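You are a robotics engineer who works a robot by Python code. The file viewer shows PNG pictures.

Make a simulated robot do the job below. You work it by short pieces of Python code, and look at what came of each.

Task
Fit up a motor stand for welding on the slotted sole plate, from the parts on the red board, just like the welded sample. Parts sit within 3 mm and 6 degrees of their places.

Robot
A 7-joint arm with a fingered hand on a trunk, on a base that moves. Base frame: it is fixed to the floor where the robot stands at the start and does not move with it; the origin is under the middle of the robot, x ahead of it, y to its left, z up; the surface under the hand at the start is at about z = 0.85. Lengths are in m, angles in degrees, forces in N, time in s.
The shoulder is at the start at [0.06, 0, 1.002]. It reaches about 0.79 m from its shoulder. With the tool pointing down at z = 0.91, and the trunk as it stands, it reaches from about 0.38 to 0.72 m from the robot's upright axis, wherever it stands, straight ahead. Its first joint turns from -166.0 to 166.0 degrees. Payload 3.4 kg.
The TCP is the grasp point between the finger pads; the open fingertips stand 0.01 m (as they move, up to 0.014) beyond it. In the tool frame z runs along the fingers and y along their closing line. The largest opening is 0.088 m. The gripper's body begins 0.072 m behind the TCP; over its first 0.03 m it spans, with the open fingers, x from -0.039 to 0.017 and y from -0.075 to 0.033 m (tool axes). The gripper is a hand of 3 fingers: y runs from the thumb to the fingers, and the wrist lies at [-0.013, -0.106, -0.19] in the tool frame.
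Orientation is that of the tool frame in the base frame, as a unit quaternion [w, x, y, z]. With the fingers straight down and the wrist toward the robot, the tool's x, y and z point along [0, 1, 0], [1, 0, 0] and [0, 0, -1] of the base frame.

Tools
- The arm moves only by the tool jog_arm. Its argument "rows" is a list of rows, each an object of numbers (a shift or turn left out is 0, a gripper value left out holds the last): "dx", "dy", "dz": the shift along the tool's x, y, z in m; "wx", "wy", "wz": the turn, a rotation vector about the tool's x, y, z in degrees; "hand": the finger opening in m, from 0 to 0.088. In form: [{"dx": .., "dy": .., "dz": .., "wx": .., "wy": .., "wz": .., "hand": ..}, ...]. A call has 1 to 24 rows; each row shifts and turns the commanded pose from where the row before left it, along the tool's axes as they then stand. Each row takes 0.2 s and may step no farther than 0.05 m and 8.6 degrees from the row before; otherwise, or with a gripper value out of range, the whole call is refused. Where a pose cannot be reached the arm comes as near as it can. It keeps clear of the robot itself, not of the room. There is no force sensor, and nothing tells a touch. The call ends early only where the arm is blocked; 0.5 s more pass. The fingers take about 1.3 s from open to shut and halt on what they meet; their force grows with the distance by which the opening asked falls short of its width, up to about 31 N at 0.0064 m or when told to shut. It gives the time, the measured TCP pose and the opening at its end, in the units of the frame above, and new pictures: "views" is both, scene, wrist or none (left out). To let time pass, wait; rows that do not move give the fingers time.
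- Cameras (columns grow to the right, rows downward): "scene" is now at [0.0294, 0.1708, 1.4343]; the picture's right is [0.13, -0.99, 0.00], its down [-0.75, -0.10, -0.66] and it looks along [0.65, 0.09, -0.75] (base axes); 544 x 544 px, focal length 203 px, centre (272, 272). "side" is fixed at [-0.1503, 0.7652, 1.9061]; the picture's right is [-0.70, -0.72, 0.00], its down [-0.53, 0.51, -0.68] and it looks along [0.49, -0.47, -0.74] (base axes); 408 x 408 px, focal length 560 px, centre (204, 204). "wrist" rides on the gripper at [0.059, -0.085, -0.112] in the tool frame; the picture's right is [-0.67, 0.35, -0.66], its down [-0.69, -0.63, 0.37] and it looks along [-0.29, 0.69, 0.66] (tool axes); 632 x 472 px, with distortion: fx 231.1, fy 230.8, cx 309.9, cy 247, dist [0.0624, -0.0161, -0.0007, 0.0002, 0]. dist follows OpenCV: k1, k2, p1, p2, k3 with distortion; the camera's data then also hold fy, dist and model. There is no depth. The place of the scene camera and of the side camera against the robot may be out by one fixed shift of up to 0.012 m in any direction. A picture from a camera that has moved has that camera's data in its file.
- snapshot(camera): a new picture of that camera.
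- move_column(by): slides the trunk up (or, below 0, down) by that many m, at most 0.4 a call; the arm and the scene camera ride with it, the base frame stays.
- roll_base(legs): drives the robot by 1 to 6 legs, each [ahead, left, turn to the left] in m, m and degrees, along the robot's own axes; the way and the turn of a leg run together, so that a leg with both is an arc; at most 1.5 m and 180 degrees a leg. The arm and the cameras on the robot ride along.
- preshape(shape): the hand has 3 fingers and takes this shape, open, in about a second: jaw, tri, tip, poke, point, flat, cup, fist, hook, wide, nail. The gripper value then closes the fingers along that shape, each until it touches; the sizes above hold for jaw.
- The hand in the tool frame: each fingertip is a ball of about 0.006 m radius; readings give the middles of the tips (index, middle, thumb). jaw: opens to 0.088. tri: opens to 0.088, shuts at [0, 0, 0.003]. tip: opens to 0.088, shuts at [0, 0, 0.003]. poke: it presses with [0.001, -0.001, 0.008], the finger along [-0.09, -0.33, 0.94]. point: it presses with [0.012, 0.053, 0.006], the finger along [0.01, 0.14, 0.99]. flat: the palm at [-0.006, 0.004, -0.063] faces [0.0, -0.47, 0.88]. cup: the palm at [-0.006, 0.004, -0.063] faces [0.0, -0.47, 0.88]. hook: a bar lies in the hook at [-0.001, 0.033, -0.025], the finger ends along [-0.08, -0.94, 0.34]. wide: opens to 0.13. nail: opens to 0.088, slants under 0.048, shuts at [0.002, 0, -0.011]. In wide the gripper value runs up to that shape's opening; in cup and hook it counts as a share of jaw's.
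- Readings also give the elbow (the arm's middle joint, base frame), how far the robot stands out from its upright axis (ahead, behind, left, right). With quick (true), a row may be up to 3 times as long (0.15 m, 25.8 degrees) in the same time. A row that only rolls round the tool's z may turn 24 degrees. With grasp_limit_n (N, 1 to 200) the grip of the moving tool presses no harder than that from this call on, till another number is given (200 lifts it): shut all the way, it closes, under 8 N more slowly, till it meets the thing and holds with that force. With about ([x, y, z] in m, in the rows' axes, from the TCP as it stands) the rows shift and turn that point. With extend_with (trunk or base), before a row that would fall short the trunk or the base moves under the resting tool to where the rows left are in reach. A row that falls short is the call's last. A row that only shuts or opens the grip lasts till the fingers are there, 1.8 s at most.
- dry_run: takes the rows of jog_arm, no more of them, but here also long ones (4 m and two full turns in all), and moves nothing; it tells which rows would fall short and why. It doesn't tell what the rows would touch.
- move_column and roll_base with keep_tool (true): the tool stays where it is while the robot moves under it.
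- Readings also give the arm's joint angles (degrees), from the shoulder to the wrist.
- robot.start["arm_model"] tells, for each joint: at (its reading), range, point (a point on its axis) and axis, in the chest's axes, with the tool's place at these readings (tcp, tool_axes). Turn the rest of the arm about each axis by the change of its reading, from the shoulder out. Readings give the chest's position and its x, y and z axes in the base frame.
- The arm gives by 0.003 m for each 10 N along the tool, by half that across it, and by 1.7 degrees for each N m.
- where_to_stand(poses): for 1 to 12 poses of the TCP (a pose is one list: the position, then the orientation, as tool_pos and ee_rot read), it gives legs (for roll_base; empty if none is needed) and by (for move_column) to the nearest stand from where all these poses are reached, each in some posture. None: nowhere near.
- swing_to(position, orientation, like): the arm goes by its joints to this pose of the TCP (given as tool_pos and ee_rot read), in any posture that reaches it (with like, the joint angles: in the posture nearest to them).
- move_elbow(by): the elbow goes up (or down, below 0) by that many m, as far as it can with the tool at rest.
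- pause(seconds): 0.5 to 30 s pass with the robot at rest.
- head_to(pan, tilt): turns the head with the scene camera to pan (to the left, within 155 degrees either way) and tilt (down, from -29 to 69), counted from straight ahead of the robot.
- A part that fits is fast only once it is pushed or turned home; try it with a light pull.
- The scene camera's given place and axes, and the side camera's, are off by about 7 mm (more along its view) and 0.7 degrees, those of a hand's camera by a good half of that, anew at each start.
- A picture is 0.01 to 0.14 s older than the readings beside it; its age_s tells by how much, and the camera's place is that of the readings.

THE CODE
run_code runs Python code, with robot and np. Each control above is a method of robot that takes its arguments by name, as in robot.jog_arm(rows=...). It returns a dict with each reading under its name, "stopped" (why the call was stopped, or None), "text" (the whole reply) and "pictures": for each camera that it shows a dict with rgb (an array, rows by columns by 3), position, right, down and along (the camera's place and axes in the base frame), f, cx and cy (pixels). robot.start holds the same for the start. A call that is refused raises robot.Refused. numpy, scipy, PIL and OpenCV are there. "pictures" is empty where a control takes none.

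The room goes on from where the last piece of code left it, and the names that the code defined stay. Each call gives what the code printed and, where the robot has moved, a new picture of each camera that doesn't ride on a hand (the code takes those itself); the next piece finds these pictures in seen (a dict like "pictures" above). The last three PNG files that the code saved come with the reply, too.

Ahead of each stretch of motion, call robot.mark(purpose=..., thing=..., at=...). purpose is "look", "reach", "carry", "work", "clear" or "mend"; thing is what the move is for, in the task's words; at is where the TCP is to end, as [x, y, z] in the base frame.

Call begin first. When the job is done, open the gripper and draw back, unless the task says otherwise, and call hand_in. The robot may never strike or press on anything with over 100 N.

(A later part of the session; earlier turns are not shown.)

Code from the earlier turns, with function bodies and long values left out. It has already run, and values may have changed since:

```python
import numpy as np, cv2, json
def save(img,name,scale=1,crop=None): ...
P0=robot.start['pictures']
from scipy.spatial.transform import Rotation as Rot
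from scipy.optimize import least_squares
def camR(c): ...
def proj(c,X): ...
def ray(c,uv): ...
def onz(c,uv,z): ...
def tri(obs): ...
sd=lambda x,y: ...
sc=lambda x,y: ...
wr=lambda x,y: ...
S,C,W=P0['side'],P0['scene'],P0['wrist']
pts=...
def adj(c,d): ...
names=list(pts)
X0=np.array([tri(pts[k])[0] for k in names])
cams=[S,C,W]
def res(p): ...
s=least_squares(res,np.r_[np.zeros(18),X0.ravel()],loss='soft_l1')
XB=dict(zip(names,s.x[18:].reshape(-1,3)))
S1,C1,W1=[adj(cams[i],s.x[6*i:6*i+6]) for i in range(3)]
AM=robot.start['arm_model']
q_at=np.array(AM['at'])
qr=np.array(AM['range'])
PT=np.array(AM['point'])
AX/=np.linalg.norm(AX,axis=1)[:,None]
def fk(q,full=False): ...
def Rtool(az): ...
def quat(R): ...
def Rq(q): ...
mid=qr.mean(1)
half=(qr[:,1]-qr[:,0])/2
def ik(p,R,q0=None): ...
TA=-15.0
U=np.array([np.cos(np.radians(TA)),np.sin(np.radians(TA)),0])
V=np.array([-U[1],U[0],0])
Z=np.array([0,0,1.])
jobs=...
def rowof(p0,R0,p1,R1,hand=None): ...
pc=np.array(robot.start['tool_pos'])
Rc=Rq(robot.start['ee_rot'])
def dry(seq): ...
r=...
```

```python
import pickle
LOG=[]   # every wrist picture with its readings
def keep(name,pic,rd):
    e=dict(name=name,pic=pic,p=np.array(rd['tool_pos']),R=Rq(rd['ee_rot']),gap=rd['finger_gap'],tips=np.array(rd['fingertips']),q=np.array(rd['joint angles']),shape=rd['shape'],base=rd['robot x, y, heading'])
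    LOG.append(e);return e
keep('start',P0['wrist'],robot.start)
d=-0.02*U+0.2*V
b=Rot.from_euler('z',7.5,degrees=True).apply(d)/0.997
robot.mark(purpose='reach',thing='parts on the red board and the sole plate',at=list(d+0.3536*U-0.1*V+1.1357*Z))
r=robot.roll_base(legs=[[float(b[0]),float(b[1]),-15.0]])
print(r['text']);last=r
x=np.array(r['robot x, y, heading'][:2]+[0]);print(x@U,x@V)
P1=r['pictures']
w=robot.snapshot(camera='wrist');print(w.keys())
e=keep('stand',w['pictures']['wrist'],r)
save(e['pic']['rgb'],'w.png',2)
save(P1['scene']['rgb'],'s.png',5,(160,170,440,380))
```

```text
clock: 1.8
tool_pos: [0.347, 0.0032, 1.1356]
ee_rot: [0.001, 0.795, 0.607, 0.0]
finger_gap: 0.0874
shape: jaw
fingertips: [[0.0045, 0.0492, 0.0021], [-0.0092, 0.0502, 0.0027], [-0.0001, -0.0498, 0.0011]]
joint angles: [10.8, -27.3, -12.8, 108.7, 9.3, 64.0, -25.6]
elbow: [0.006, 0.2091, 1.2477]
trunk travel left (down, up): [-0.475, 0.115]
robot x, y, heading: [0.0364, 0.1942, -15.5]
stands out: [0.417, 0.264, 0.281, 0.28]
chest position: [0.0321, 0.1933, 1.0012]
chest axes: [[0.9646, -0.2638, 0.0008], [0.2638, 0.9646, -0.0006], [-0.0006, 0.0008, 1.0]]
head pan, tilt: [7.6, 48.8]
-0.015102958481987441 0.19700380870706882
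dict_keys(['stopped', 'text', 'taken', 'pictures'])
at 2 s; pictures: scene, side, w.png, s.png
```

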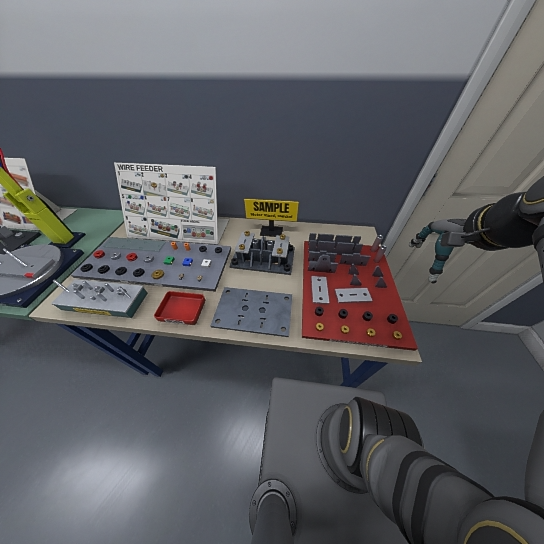

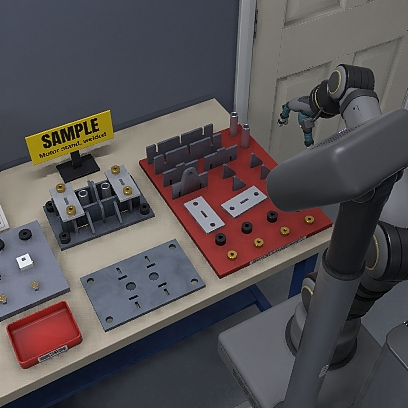

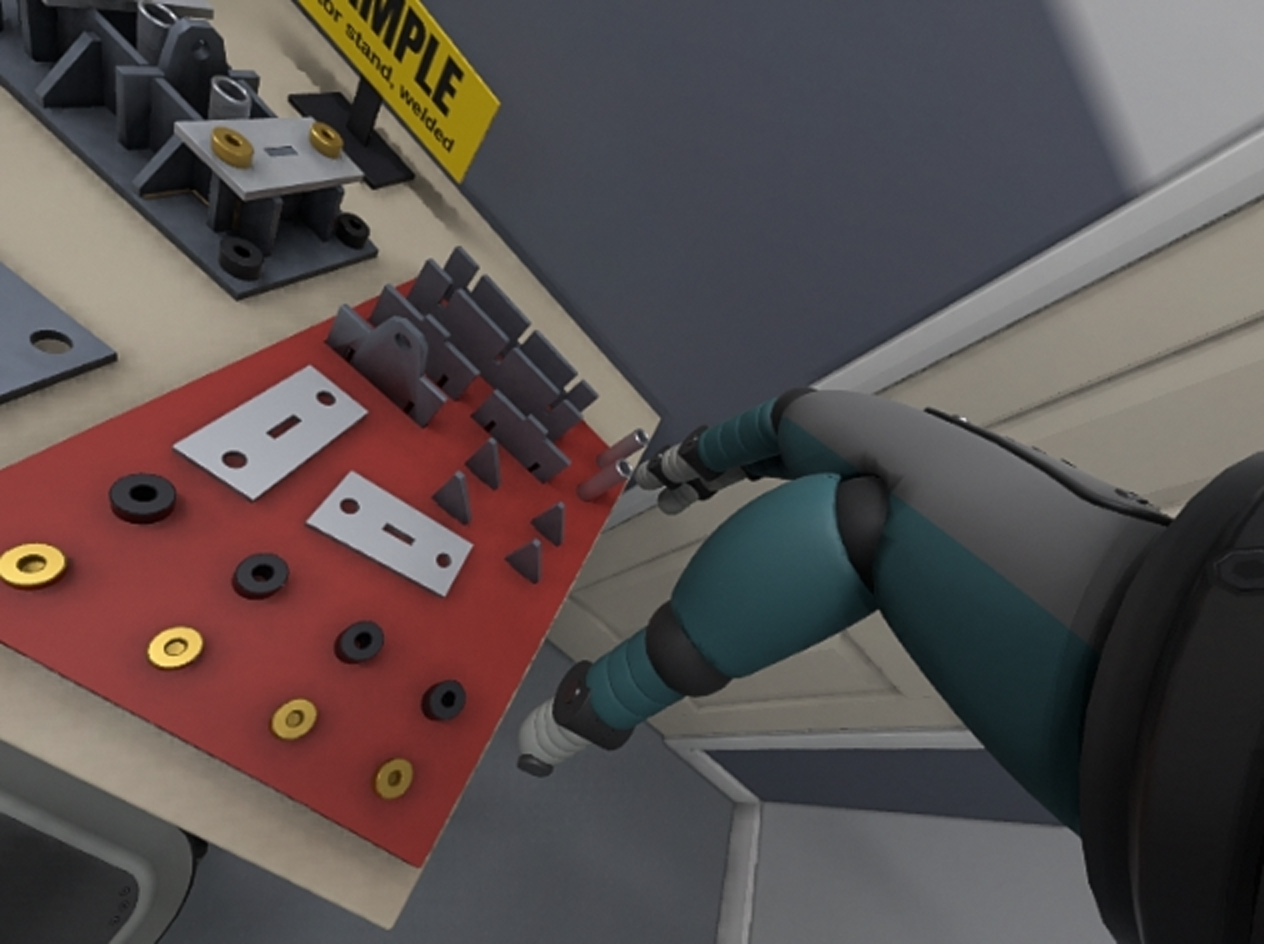

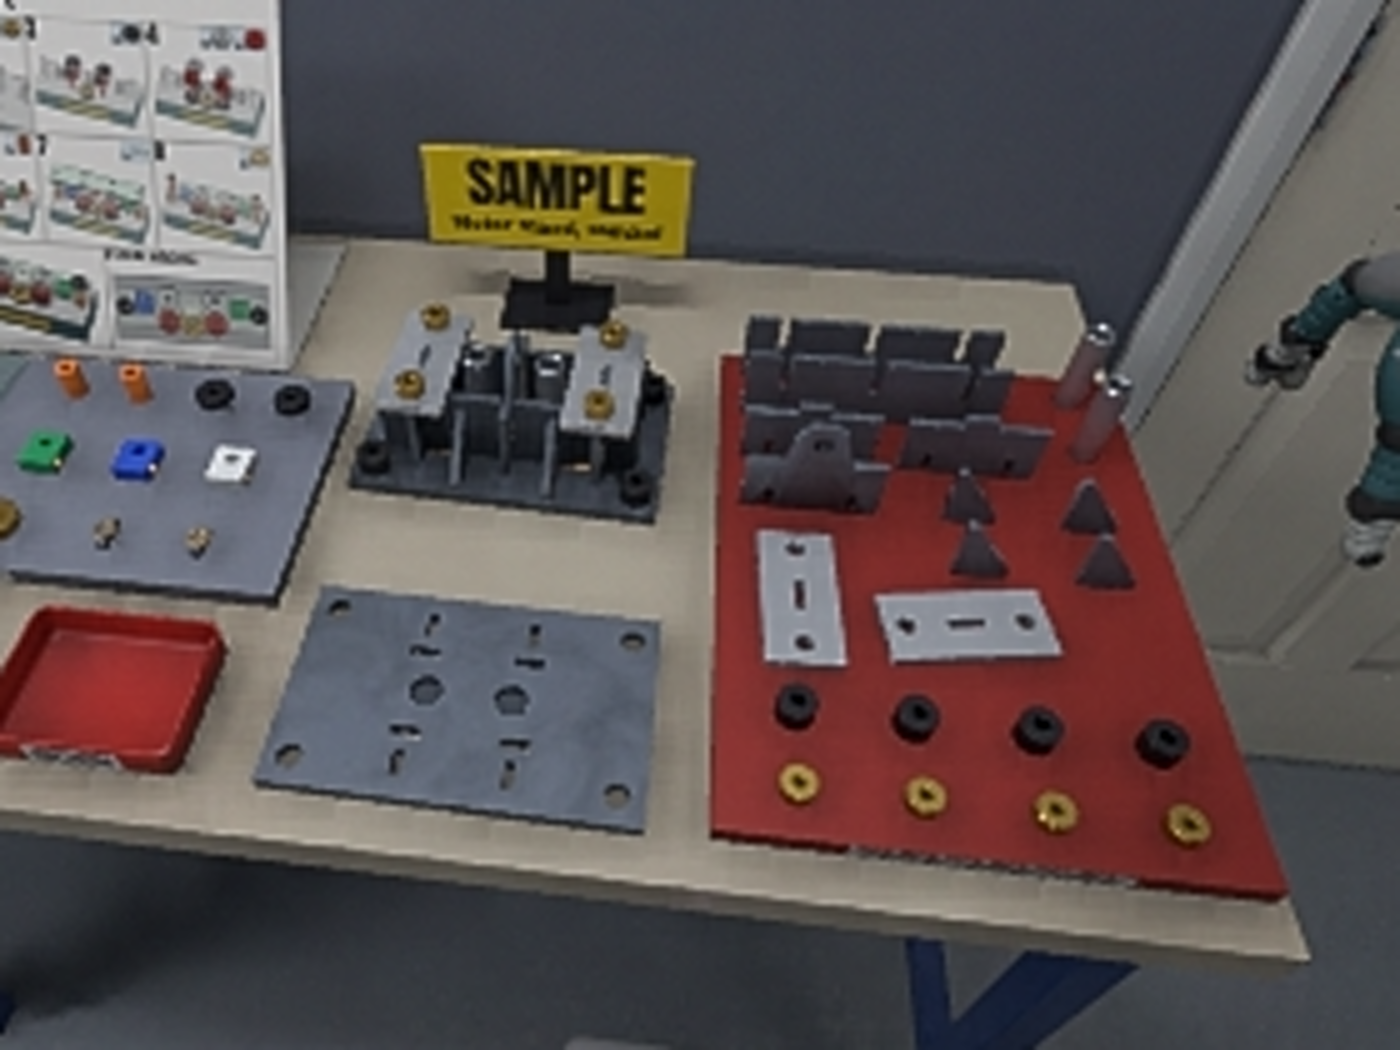

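```python
RT=np.c_[U,V,Z]   # table frame -> base frame
def toT(p): return RT.T@np.array(p)
def toB(p): return RT@np.array(p)
def camT(c):
    c2=dict(c);R=camR(c)@RT;c2['position']=toT(c['position']);c2['right'],c2['down'],c2['along']=R;return c2
def keep(name,pic,rd):
    e=dict(name=name,pic=pic,p=toT(rd['tool_pos']),R=RT.T@Rq(rd['ee_rot']),gap=rd['finger_gap'],tips=np.array(rd['fingertips']),q=np.array(rd['joint angles']),shape=rd['shape'],base=rd['robot x, y, heading'],cam=camT(pic))
    LOG.append(e);return e
LOG.clear();keep('start',P0['wrist'],robot.start);keep('stand',w['pictures']['wrist'],last)
for e in LOG:
    print(e['R'].T@(e['cam']['position']-e['p']),(camR(e['cam'])@e['R']).ravel())
HE_t=np.mean([e['R'].T@(e['cam']['position']-e['p']) for e in LOG],0)
HE_R=camR(LOG[0]['cam'])@LOG[0]['R']
KW={k:P0['wrist'][k] for k in ('f','fy','cx','cy','dist')}
def wcam(p,R,t=None,Rm=None):
    t=HE_t if t is None else t;Rm=HE_R if Rm is None else Rm
    c=dict(KW);c['position']=p+R@t;c['right'],c['down'],c['along']=Rm@R.T;return c
XT={k:toT(v) for k,v in XB.items()}
for k,v in XT.items():print(k,v)
def box(u0,u1,v0,v1,z0,z1):
    P=[(u,v,z) for u in(u0,u1) for v in(v0,v1) for z in(z0,z1)]
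    return [(P[i],P[j]) for i in range(8) for j in range(i) if bin(i^j).count('1')==1]
rough=box(0.264,0.414,0.343,0.583,0.857,0.864)+box(0.53,0.68,0.35,0.59,0.857,0.864)+box(0.555,0.655,0.38,0.565,0.864,0.94)+box(0.27,0.70,0.0,0.30,0.857,0.867)+box(0.52,0.68,0.08,0.29,0.867,0.92)
def drawsegs(img,c,segs,col=(0,255,0),s=1,off=(0,0)):
    for a,b in segs:
        X=np.linspace(a,b,12);dd=(X-c['position'])@camR(c).T
        ok=(dd[:,2]>0.02)&(np.hypot(dd[:,0],dd[:,1])/np.maximum(dd[:,2],1e-6)<1.75)
        if ok.sum()<2: continue
        uv=(proj(c,X[ok])-off+0.5)*s-0.5
        cv2.polylines(img,[np.round(uv*16).astype(np.int32)],False,col,1,cv2.LINE_AA,4)
ims=[]
for p,az in [((0.37,0.48,0.98),0),((0.47,0.48,1.0),0),((0.40,0.42,0.98),90),((0.33,0.42,0.97),90),((0.48,0.42,1.0),60),((0.50,0.19,0.98),0)]:
    im=(LOG[1]['pic']['rgb']//2).copy();drawsegs(im,wcam(np.array(p),Rtool(az)),rough);ims.append(im)
save(np.vstack([np.hstack(ims[:3]),np.hstack(ims[3:])]),'v.png')
```

```text
[ 0.0609 -0.0858 -0.1118] [-0.6697  0.3495 -0.6552 -0.6863 -0.6284  0.3662 -0.2838  0.6949  0.6607]
[ 0.061  -0.0856 -0.1117] [-0.6696  0.3473 -0.6565 -0.6852 -0.6299  0.3656 -0.2866  0.6947  0.6598]
sole_hole_FL [0.3946 0.5647 0.8639]
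sole_hole_FR [0.3934 0.361  0.8639]
sole_hole_NR [0.2826 0.3622 0.8639]
sole_hole_NL [0.2839 0.5654 0.8639]
tubeholeL [0.3388 0.4913 0.8639]
tubeholeR [0.3384 0.4357 0.8639]
brass1 [0.2956 0.2568 0.8813]
brass2 [0.2971 0.1839 0.8813]
brass3 [0.2958 0.1109 0.8813]
brass4 [0.2965 0.0383 0.8813]
black1 [0.3466 0.2576 0.8873]
black2 [0.3475 0.1854 0.8873]
black3 [0.348  0.1124 0.8873]
black4 [0.3487 0.0391 0.8873]
pad1a [0.4756 0.2537 0.8779]
pad1b [0.3968 0.2506 0.878 ]
pad2a [0.4189 0.1827 0.878 ]
pad2b [0.4318 0.104  0.878 ]
tube1 [0.6651 0.0306 0.9402]
tube2 [0.6064 0.0294 0.9395]
smp_brassNR [0.5412 0.4013 0.9409]
smp_brassFR [0.622  0.3988 0.9409]
smp_brassNL [0.546  0.5409 0.9409]
smp_brassFL [0.6267 0.5378 0.9409]
board_NR [ 0.2679 -0.0135  0.8668]
board_NL [0.2661 0.3038 0.8669]
table_NR [ 0.2378 -0.0204  0.8579]
at 2 s; pictures: v.png
```

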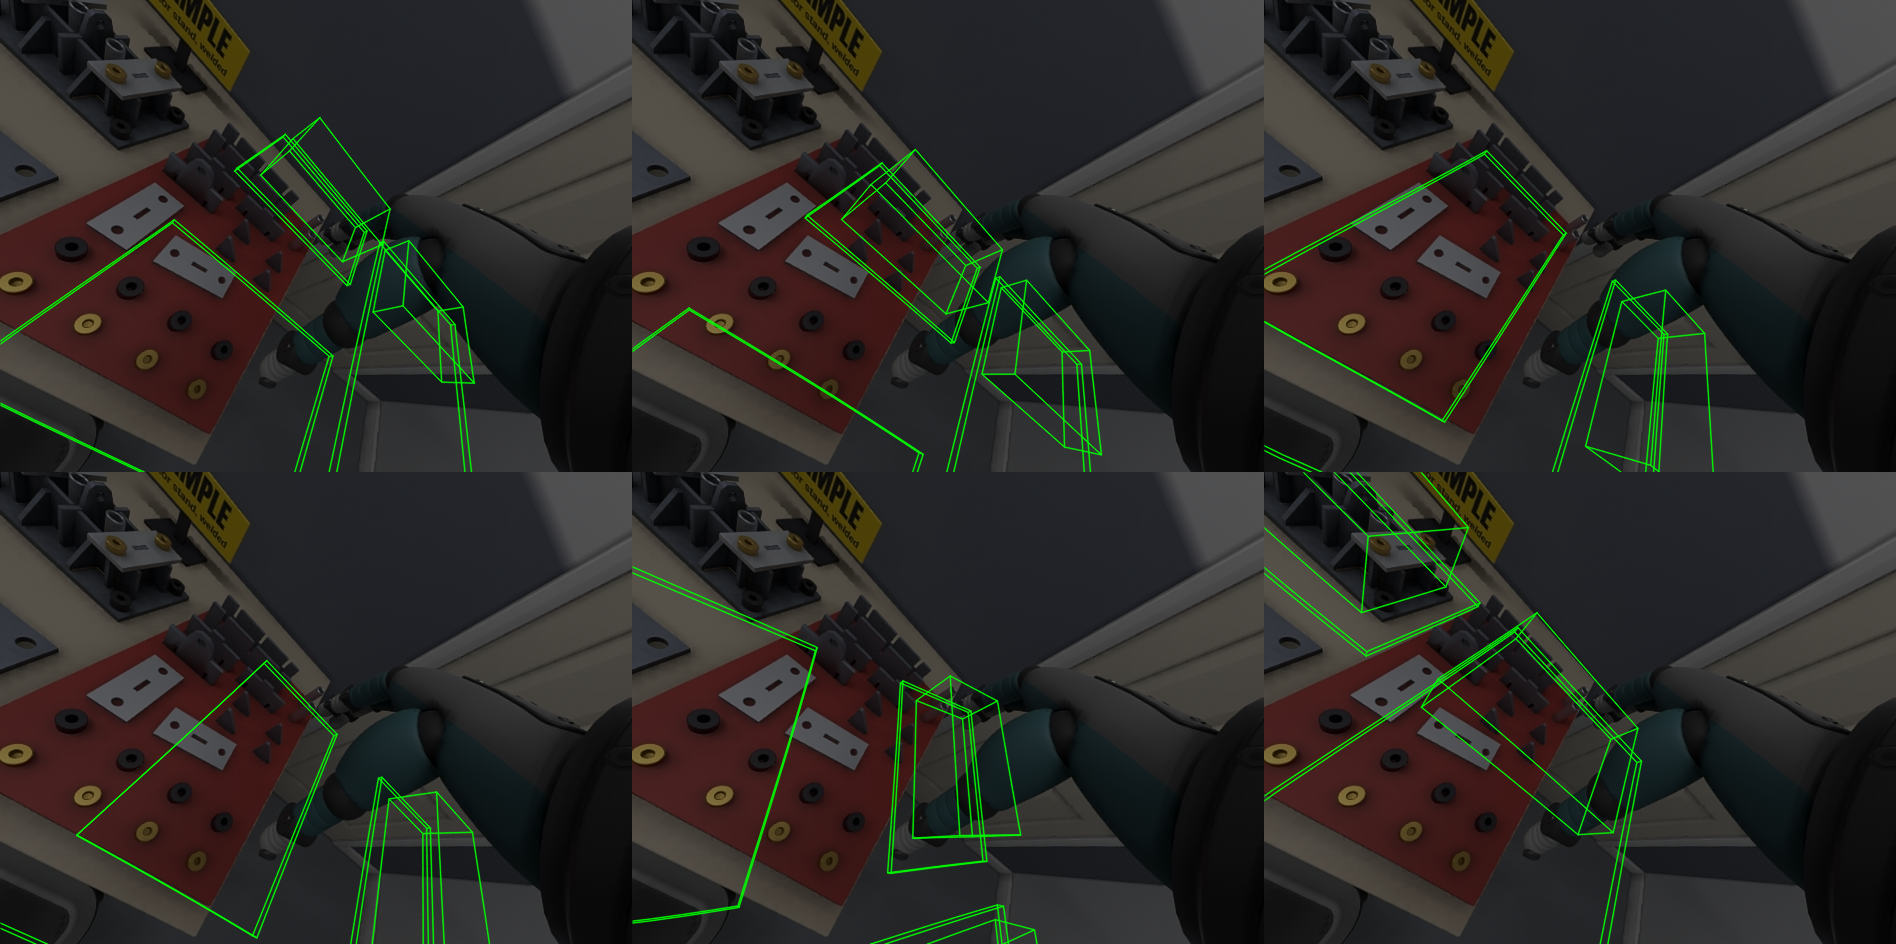

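```python
from scipy.spatial.transform import Slerp
class St: pass
st=St();st.p=toT(last['tool_pos']);st.R=RT.T@Rq(last['ee_rot']);st.hand=0.088;st.last=last
def slerp(R0,R1,t): return R0@Rot.from_rotvec(Rot.from_matrix(R0.T@R1).as_rotvec()*t).as_matrix()
def plan(wps):
    """wps: dicts p,R(or az),v (max step m),r (corner radius),hand.  Returns a list of (p,R,hand)."""
    Wp=[dict(p=st.p,R=st.R,hand=st.hand,r=0)]
    for w_ in wps:
        w_=dict(w_);pr=Wp[-1]
        w_['p']=np.array(w_.get('p',pr['p']),float)
        w_['R']=Rtool(w_['az']) if 'az' in w_ else w_.get('R',pr['R'])
        w_.setdefault('hand',pr['hand']);w_.setdefault('v',0.045);w_.setdefault('r',0.0);Wp.append(w_)
    N=60;D=[]
    for i in range(1,len(Wp)):
        a,b=Wp[i-1],Wp[i]
        for t in (np.arange(N)+1)/N:
            D.append([a['p']+(b['p']-a['p'])*t,slerp(a['R'],b['R'],t),a['hand']+(b['hand']-a['hand'])*min(1,t*1.5),b['v']])
    D=[[Wp[0]['p'].copy(),Wp[0]['R'],Wp[0]['hand'],Wp[1]['v']]]+D
    for i in range(1,len(Wp)-1):
        rr=Wp[i]['r']
        if rr<=0: continue
        la=np.linalg.norm(Wp[i]['p']-Wp[i-1]['p']);lb=np.linalg.norm(Wp[i+1]['p']-Wp[i]['p'])
        if la<1e-6 or lb<1e-6: continue
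        na=int(N*min(0.5,rr/la));nb=int(N*min(0.5,rr/lb))
        if na<1 or nb<1: continue
        A,B,Cc=D[i*N-na][0].copy(),Wp[i]['p'],D[i*N+nb][0].copy()
        for j in range(-na,nb+1):
            t=0.5+0.5*(j/na if j<0 else j/nb);D[i*N+j][0]=(1-t)**2*A+2*t*(1-t)*B+t*t*Cc
    s=[0]
    for a,b in zip(D[:-1],D[1:]):
        s.append(s[-1]+max(np.linalg.norm(b[0]-a[0])/b[3],np.degrees(Rot.from_matrix(a[1].T@b[1]).magnitude())/8.2,1e-7))
    s=np.array(s);n=max(1,int(np.ceil(s[-1]-1e-3)));out=[]
    for x in np.linspace(0,s[-1],n+1)[1:]:
        j=min(max(np.searchsorted(s,x),1),len(s)-1);t=(x-s[j-1])/(s[j]-s[j-1])
        out.append((D[j-1][0]+(D[j][0]-D[j-1][0])*t,slerp(D[j-1][1],D[j][1],t),D[j][2]))
    return out
def torows(seq):
    rows=[];p,R=st.p,st.R
    for p1,R1,h in seq:
        rows.append(rowof(p,R,p1,R1,h));p,R=p1,R1
    return rows
def azof(R): return np.degrees(np.arctan2(R[1,1],R[0,1]))
def report(r):
    p=toT(r['tool_pos']);R=RT.T@Rq(r['ee_rot'])
    print('t',r['clock'],'meas',p,'meas-cmd mm',np.round((p-st.p)*1000,1),'rot',np.round(np.degrees(Rot.from_matrix(R@st.R.T).as_rotvec()),2),'gap',r['finger_gap'],'q',r['joint angles'],'chest z',r['chest position'][2],'stopped',r['stopped'])
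def run(seq,name=None,nohand=False,**kw):
    while seq:
        part,seq=seq[:24],seq[24:]
        rows=torows(part)
        if nohand:
            for x in rows: x.pop('hand',None)
        r=robot.jog_arm(rows=rows,**kw)
        st.p,st.R,st.hand=part[-1];st.last=r
        if r['stopped']:
            print('STOPPED',r['text']);break
    report(r)
    if name: return snap(name)
    return r
def snap(name):
    pic=robot.snapshot(camera='wrist')['pictures']['wrist'];e=keep(name,pic,st.last);e['cmd']=(st.p.copy(),st.R.copy());return e
def go(wps,name=None,**kw): return run(plan(wps),name,**kw)
def check(wps):
    seq=plan(wps);n=len(seq)
    if n>24: seq=[seq[int(i)] for i in np.linspace(0,n-1,24)]
    print(n,'rows:',robot.dry_run(rows=torows(seq))['text'].split('\n')[0])
def mark(purpose,thing,p): robot.mark(purpose=purpose,thing=thing,at=[float(x) for x in toB(p)])
wp=[dict(p=(0.36,0.42,0.965),az=90)]
check(wp)
mark('look','slotted sole plate',wp[-1]['p'])
e=go(wp,'V1');save(e['pic']['rgb'],'w.png',2)
```

```text
12 rows: every row is in reach
t 5.5 meas [0.3584 0.4216 0.9674] meas-cmd mm [-1.6  1.6  2.4] rot [-0.13  0.1  -0.06] gap 0.0874 q [-28.5, 5.0, -8.5, 110.2, 42.3, 58.6, -90.8] chest z 1.0012 stopped None
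at 6 s; pictures: scene, side, w.png
```

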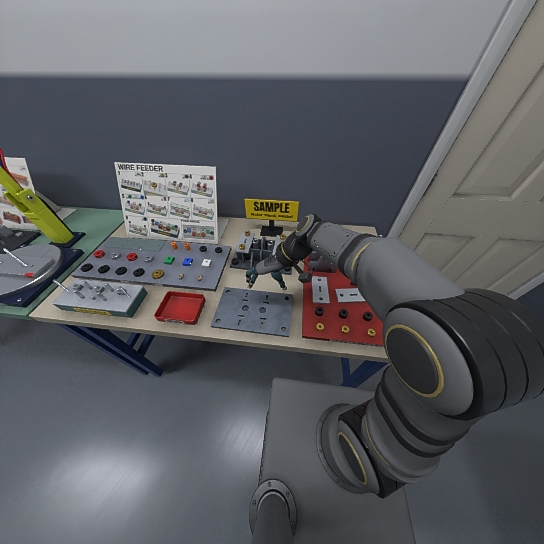

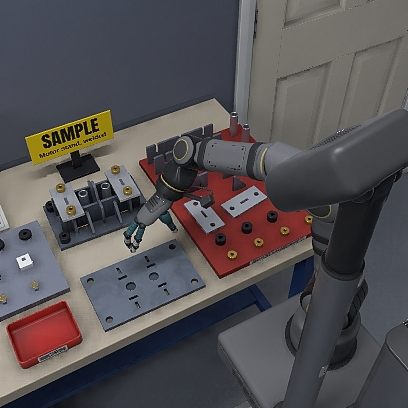

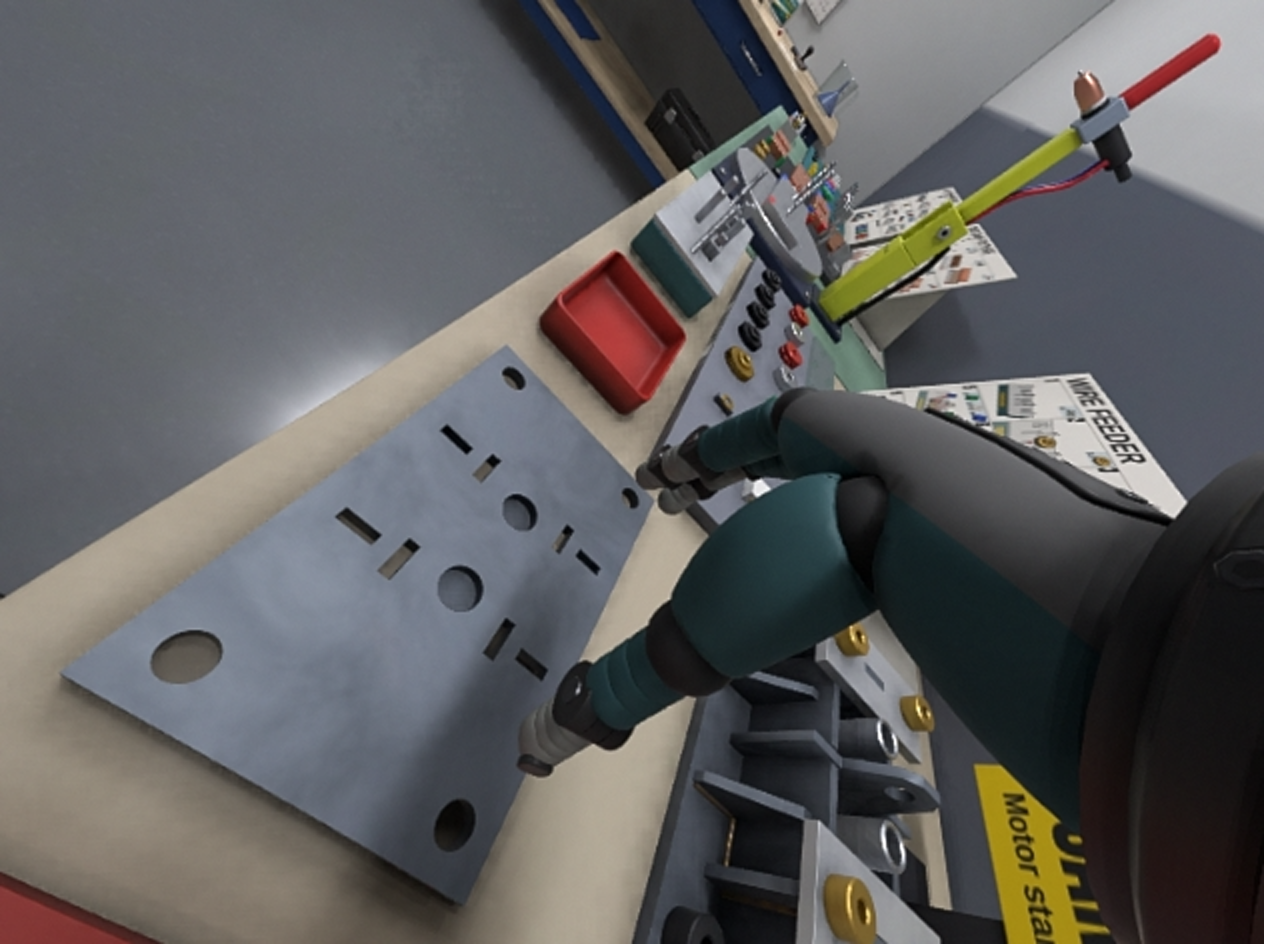

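```python
wp=[dict(p=(0.50,0.455,0.995),az=0)]
check(wp)
mark('look','welded sample',wp[-1]['p'])
e=go(wp,'V2');save(e['pic']['rgb'],'w.png',2)
save(e['pic']['rgb'],'w2.png',5,(130,120,400,380))
```

```text
11 rows: every row is in reach
t 8.3 meas [0.5005 0.4576 0.9956] meas-cmd mm [0.5 2.6 0.6] rot [-0.09  0.07  0.14] gap 0.0874 q [-52.3, 21.9, -21.6, 84.5, -16.9, 44.9, 42.8] chest z 1.0012 stopped None
at 8 s; pictures: scene, side, w.png, w2.png
```

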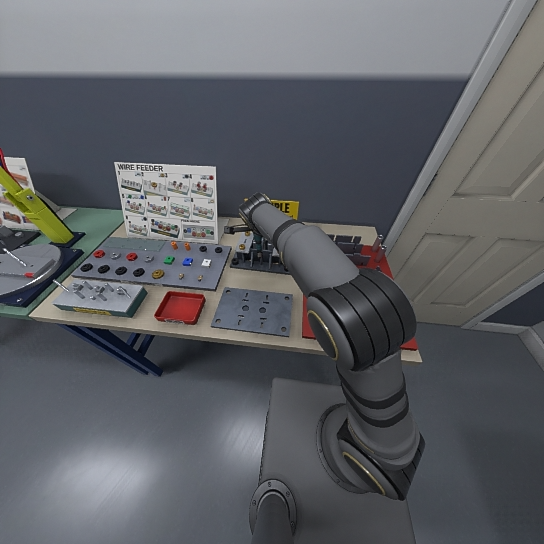

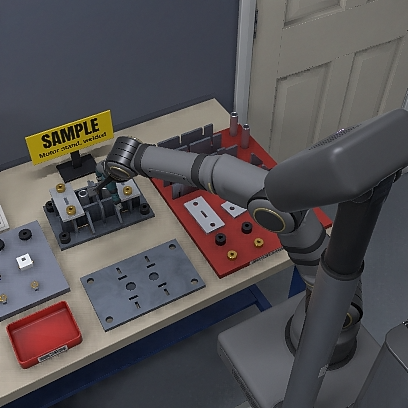

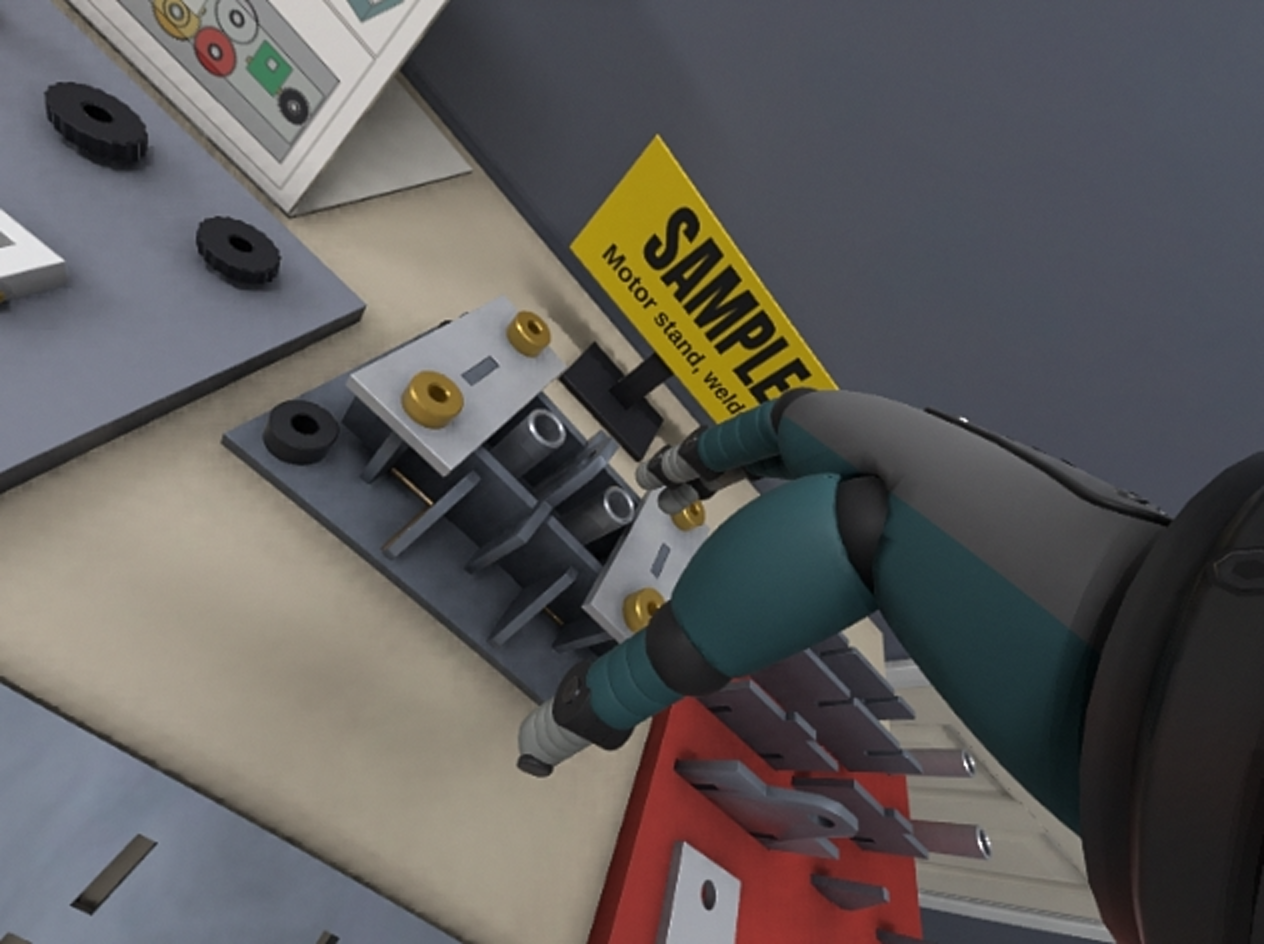

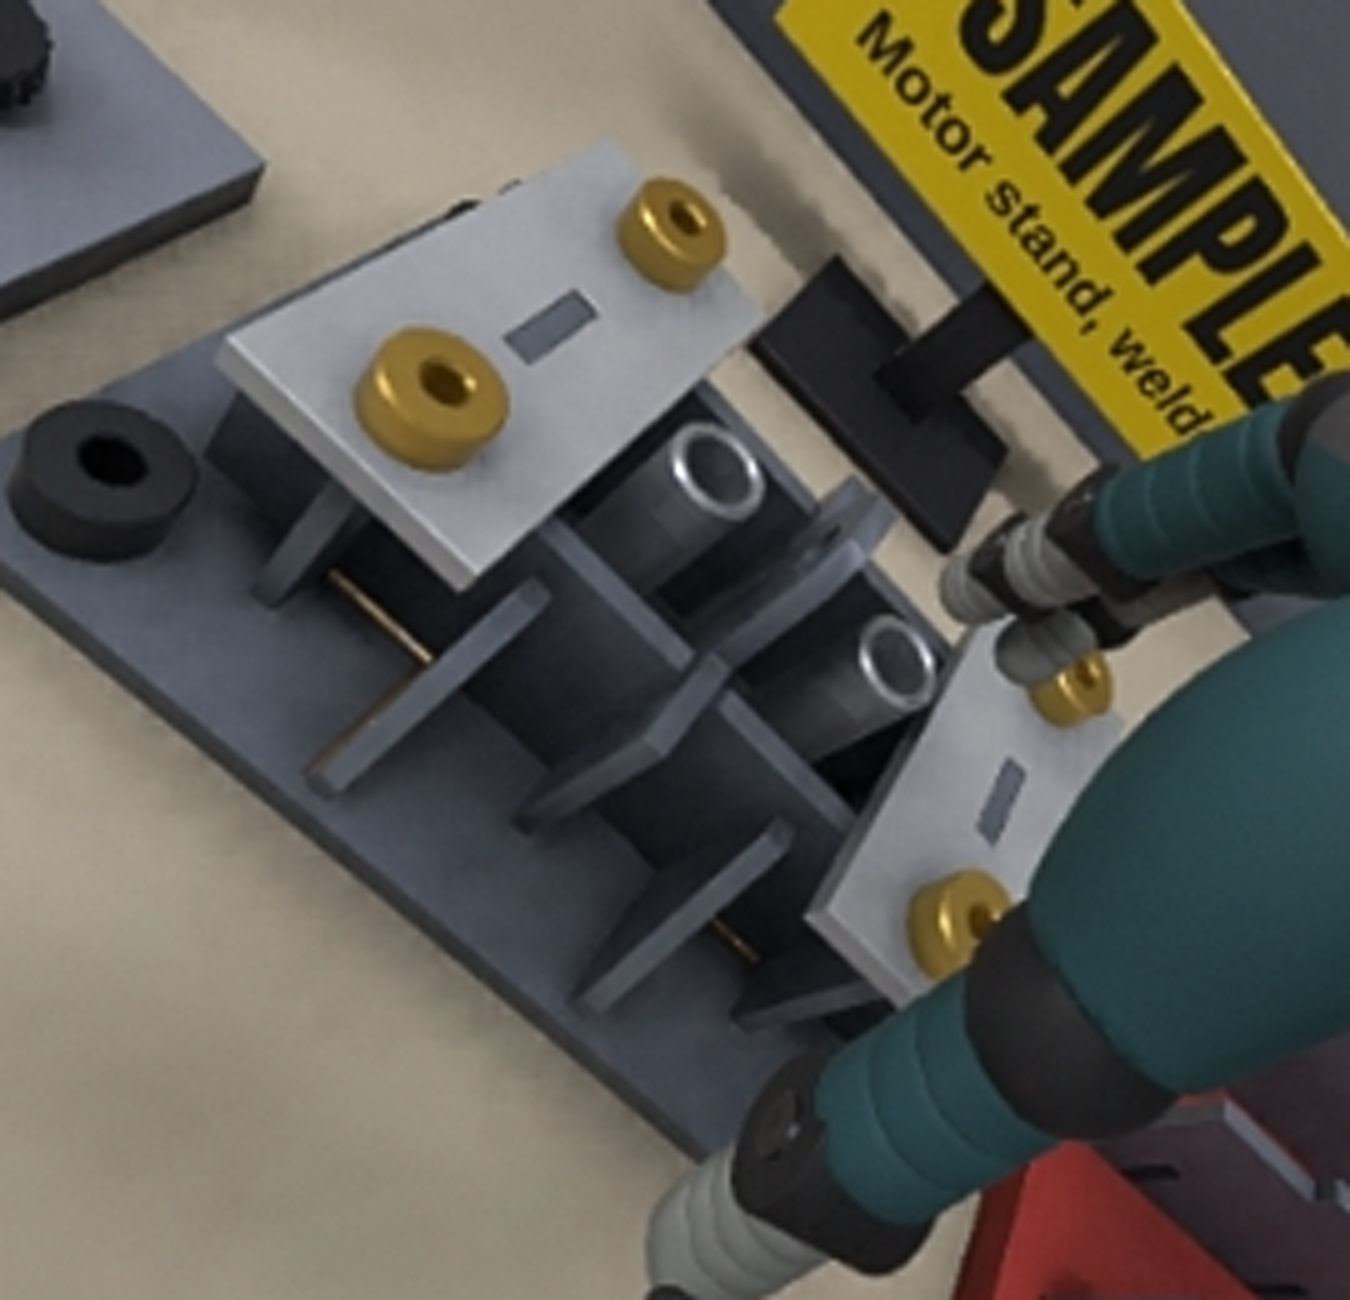

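```python
wp=[dict(p=(0.485,0.14,0.965),az=0,hand=0.03)]
check(wp)
mark('reach','gusset',wp[-1]['p'])
e=go(wp,'V3');save(e['pic']['rgb'],'w.png',2)
save(e['pic']['rgb'],'w2.png',5,(130,130,400,420))
print(e['tips'])
```

```text
8 rows: every row is in reach
t 11.2 meas [0.4845 0.138  0.9663] meas-cmd mm [-0.5 -2.   1.3] rot [-0.09  0.07  0.14] gap 0.0305 q [-19.5, 4.2, -31.8, 112.0, 19.1, 29.3, -25.6] chest z 1.0012 stopped None
[[ 0.0048  0.0199  0.0048]
 [-0.0081  0.0212  0.0027]
 [-0.0004 -0.022   0.0018]]
at 11 s; pictures: scene, side, w.png, w2.png
```

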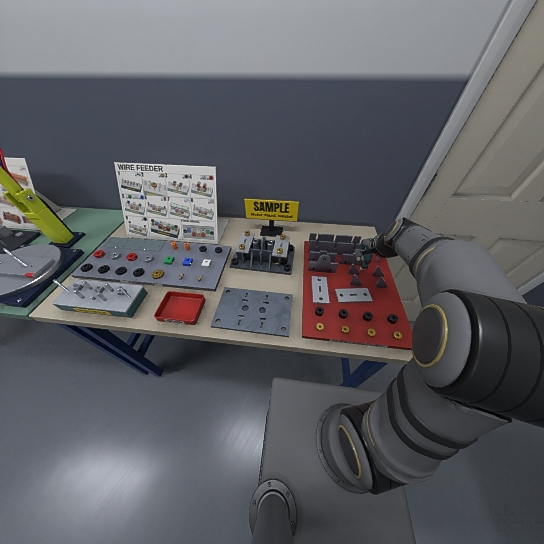

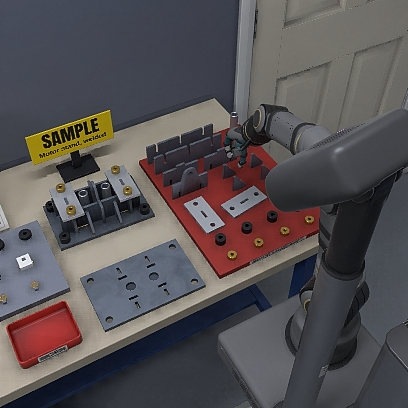

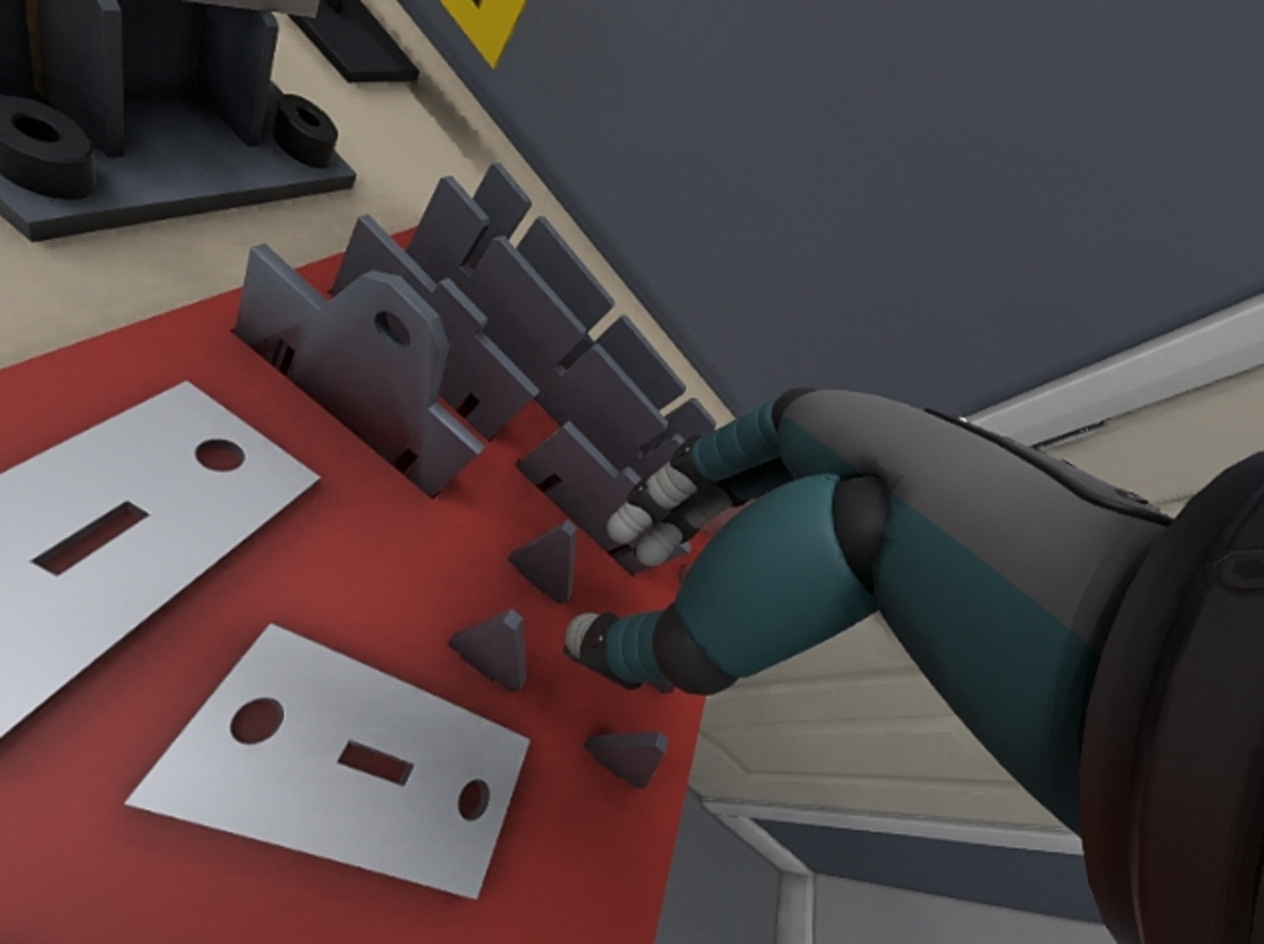

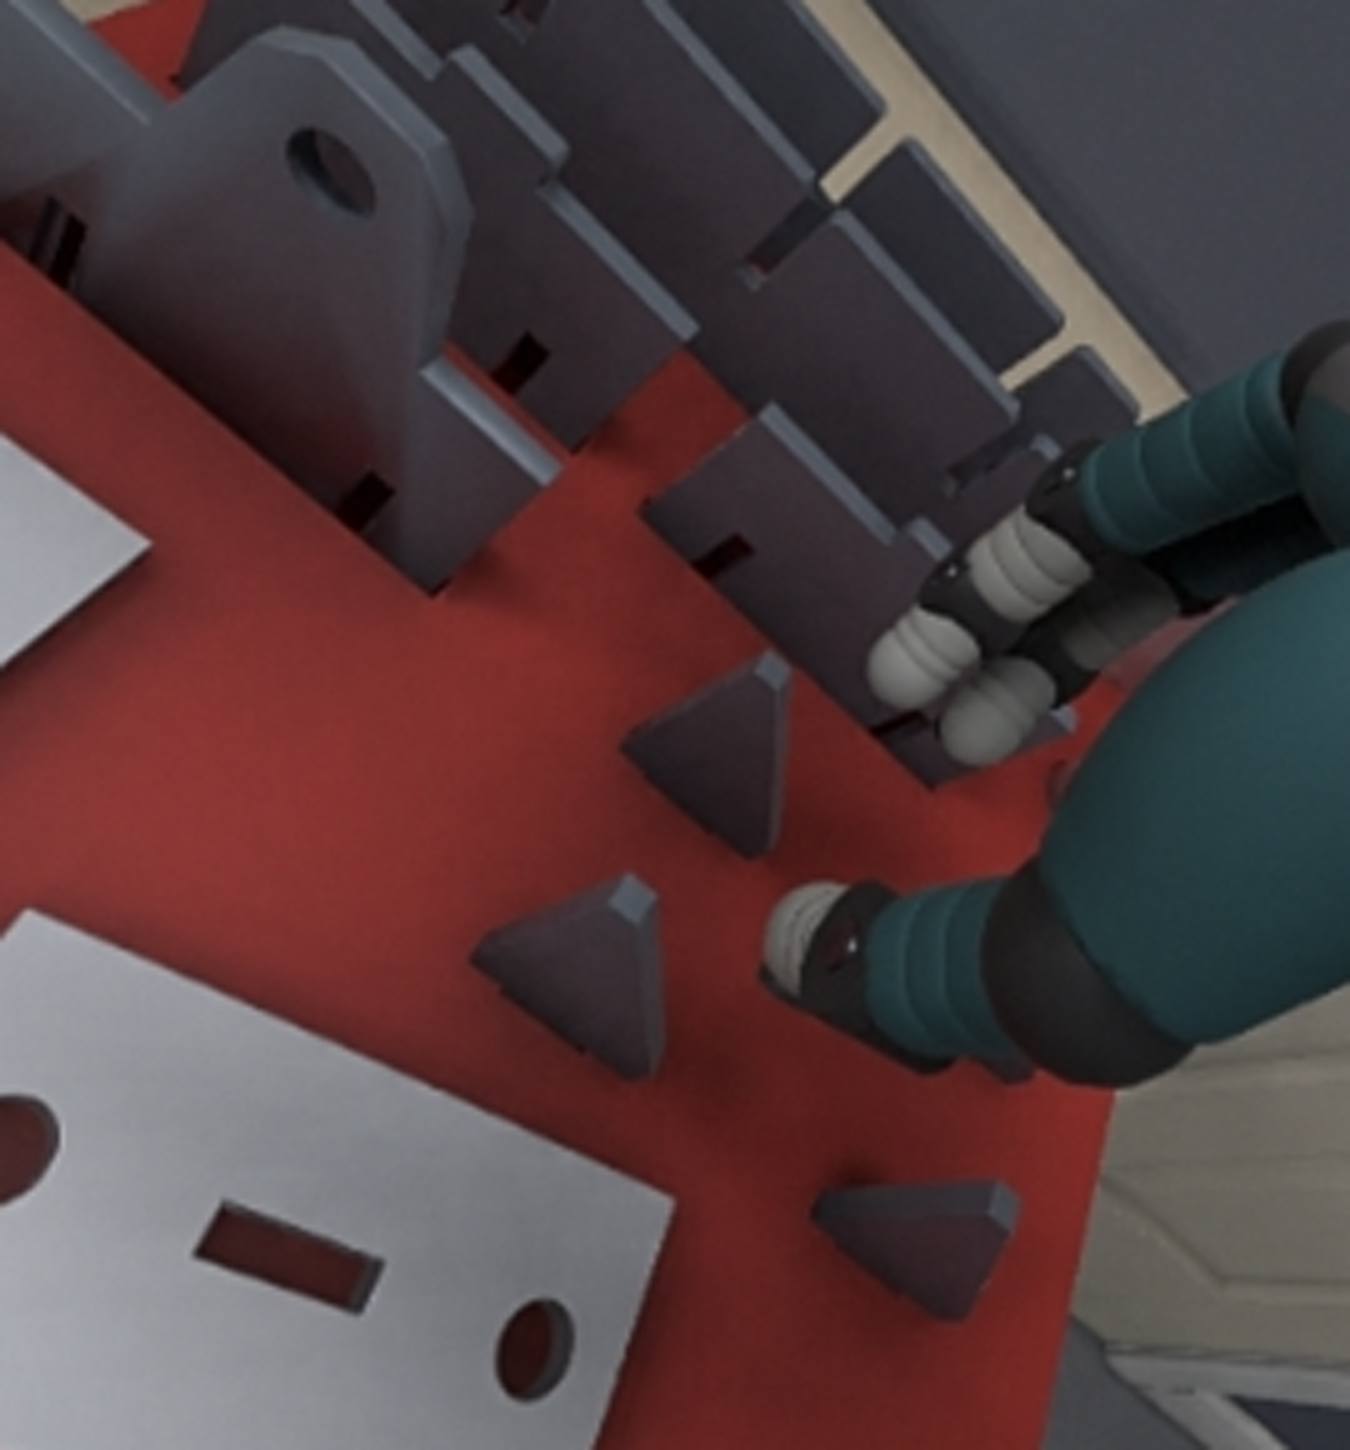

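```python
for e in LOG:
    c=e['cam'];R2=camR(c).T@HE_R;p2=c['position']-R2@HE_t
    print(e['name'],np.round((p2-e['p'])*1000,2),np.round(np.degrees(Rot.from_matrix(R2@e['R'].T).as_rotvec()),2),e['pic']['age_s'])
OBS={
'start':dict(hFR=(41,210),cFR=(99,237),p1NL=(107,316),p1FL=(290,293),p1FR=(330,348),p1NR=(168,385),p2NL=(217,421),p2FL=(290,392),p2FR=(398,499),p2NR=(345,540),p1a=(290,324),p1b=(166,345),p2a=(271,422),p2b=(358,504),
 br2=(8,491),br3=(103,607),br4=(196,713),bk1=(45,341),bk2=(136,448),bk3=(221,549),bk4=(300,644),t1=(621,443),t2=(591,465),sNR=(267,90),sFR=(367,113),bNR=(191,836),signTR=(538,117),signBR=(498,190)),
'stand':dict(hFR=(50,342),cFR=(117,355),p1NL=(174,446),p1FL=(310,366),p1FR=(367,411),p1NR=(253,498),p1a=(326,398),p1b=(235,459),p2NL=(306,521),p2FL=(352,471),p2FR=(473,545),p2NR=(445,595),p2a=(349,506),p2b=(443,560),
 br1=(33,564),br2=(175,647),br3=(294,718),br4=(394,778),bk1=(143,493),bk2=(262,573),bk3=(362,639),bk4=(447,698),sNR=(234,141),sFR=(328,135),t1=(641,439),t2=(623,469),bNR=(417,867),signTR=(500,103),signBR=(460,183)),
'V1':dict(cNR=(62,673),cNL=(506,345),cFL=(654,502),cFR=(459,902),hNR=(186,656),hNL=(513,378),hFL=(629,498),hFR=(454,825),thL=(519,512),thR=(460,588),sNR=(859,909),sNL=(857,638),sFL=(924,712),stL=(887,739),stR=(894,845),signBL=(974,765),gFL=(588,561),gFR=(531,663),gNL=(456,439),gNR=(358,525)),
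'V2':dict(sNL=(438,393),sFL=(534,328),sFR=(693,513),p1a=(709,892),p1FL=(682,842),p1FR=(740,880),t1=(969,763),t2=(985,842),signBL=(570,246),stL=(546,428),stR=(619,504),gFL=(115,873)),
'V3':dict(p1FL=(188,381),p1FR=(320,478),p1a=(220,455),p2FL=(271,624),p2FR=(530,740),p2NR=(478,898),p2NL=(125,803),p2a=(257,721),p2b=(473,799),signBR=(494,68))}
E={e['name']:e for e in LOG}
def camof(e,he=np.zeros(6),dp=np.zeros(6)):
    c=e['cam'];R=camR(c).T@HE_R;p=c['position']-R@HE_t     # tool pose behind this picture
    R=Rot.from_rotvec(dp[3:]).as_matrix()@R;p=p+dp[:3]
    return wcam(p,R,HE_t+he[:3],HE_R@Rot.from_rotvec(he[3:]).as_matrix().T)
pn=sorted({k for o in OBS.values() for k in o})
planes=[[k for k in pn if k[0] in 'chg' or k in('thL','thR')],[k for k in pn if k[0]=='p'],[k for k in pn if k[:2]=='br'],[k for k in pn if k[:2]=='bk'],['sNR','sFR','sNL','sFL']]
X0=[]
for k in pn:
    o=[(E[n]['cam'],wr(*OBS[n][k])) for n in OBS if k in OBS[n]]
    X0.append(tri(o)[0] if len(o)>1 else onz(o[0][0],o[0][1],0.864)[0])
vn=list(OBS)
def res(p):
    X=dict(zip(pn,p[36:].reshape(-1,3)));r=[]
    for i,n in enumerate(vn):
        c=camof(E[n],p[:6],p[6+6*i:12+6*i]);ks=list(OBS[n])
        r+=list((proj(c,[X[k] for k in ks])-np.array([wr(*OBS[n][k]) for k in ks])).ravel()/0.4)
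        sg=(0.003,0.003) if n=='start' else (0.0005,0.0015)
        r+=list(p[6+6*i:9+6*i]/sg[0])+list(p[9+6*i:12+6*i]/sg[1])
    r+=list(p[:3]/0.004)+list(p[3:6]/0.008)
    for g in planes:
        z=np.array([X[k][2] for k in g]);r+=list((z-z.mean())/0.0002)
    return np.array(r)
s=least_squares(res,np.r_[np.zeros(36),np.ravel(X0)],loss='soft_l1',x_scale=0.001)
print('he',s.x[:3]*1000,np.degrees(s.x[3:6]),'rms',np.sqrt(np.mean(s.fun**2)))
for i,n in enumerate(vn):print(n,np.round(s.x[6+6*i:9+6*i]*1000,2),np.round(np.degrees(s.x[9+6*i:12+6*i]),2))
cov=np.linalg.inv(s.jac.T@s.jac);print('sd',np.sqrt(np.diag(cov))[:6]*1000)
XP=dict(zip(pn,s.x[36:].reshape(-1,3)));he0=s.x[:6].copy();dp0={n:s.x[6+6*i:12+6*i].copy() for i,n in enumerate(vn)}
for k in pn:print(k,np.round(XP[k]*1000,1))
```

```text
start [-0.09 -0.1   0.04] [ 0. -0.  0.] 0.122
stand [ 0.04 -0.32  0.11] [-0.09 -0.04 -0.15] 0.125
V1 [ 1.66  1.15 -0.07] [-0.07  0.02 -0.07] 0.119
V2 [ 0.69 -2.07 -0.62] [-0.04 -0.07 -0.2 ] 0.13
V3 [ 1.3  -1.96  1.27] [-0.19 -0.02 -0.28] 0.108
he [ 1.1397 -1.4389 -0.0546] [-0.4131  0.2247  0.2442] rms 0.7068548010983174
start [2.17 0.62 1.24] [-0.06  0.2  -0.02]
stand [-0.06 -0.13  0.18] [-0.06 -0.06  0.08]
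V1 [-0.   -0.03 -0.2 ] [-0.    0.02  0.  ]
V2 [ 0.03 -0.15  0.59] [ 0.04  0.   -0.06]
V3 [-0.02  0.33 -0.62] [ 0.01 -0.   -0.02]
sd [0.7368 0.861  3.9998 3.0822 1.9677 2.456 ]
bNR [268.1 -13.1 861. ]
bk1 [348.  258.6 889.7]
bk2 [348.3 186.2 889.7]
bk3 [348.8 113.7 889.7]
bk4 [349.1  40.7 889.7]
br1 [297.1 258.5 880.8]
br2 [297.8 186.1 880.8]
br3 [296.8 112.6 880.8]
br4 [297.2  39.7 880.8]
cFL [417.5 582.6 864.8]
cFR [412.7 343.4 864.7]
cNL [267.6 585.7 864.8]
cNR [264.6 346.1 864.8]
gFL [392.8 500.1 864.8]
gFR [391.5 429.8 864.8]
gNL [289.1 501.1 864.8]
gNR [288.1 431.  864.8]
hFL [397.6 566.2 864.8]
hFR [394.8 362.3 864.8]
hNL [285.4 568.1 864.8]
hNR [282.9 363.4 864.8]
p1FL [491.2 280.4 879.8]
p1FR [492.9 229.6 879.8]
p1NL [382.2 275.8 879.8]
p1NR [384.5 225.5 879.8]
p1a [477.5 254.8 879.8]
p1b [398.  251.6 879.8]
p2FL [443.2 201.9 879.8]
p2FR [460.3  94.2 879.9]
p2NL [392.7 194.2 879.8]
p2NR [409.9  85.7 879.8]
p2a [419.9 183.8 879.8]
p2b [432.5 105.3 879.8]
sFL [630.6 538.5 944.7]
sFR [622.5 397.8 944.7]
sNL [551.5 542.  944.6]
sNR [544.  401.9 944.7]
signBL [753.5 567.6 926.5]
signBR [762.9 352.4 922.2]
signTR [ 759.6  351.8 1014.3]
stL [589.4 498.3 939. ]
stR [586.4 442.5 940.3]
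t1 [663.6  30.5 943.1]
t2 [604.4  30.1 943.5]
thL [340.6 493.  864.8]
thR [340.1 437.1 864.8]
at 11 s; pictures: none, as the robot has not moved
```

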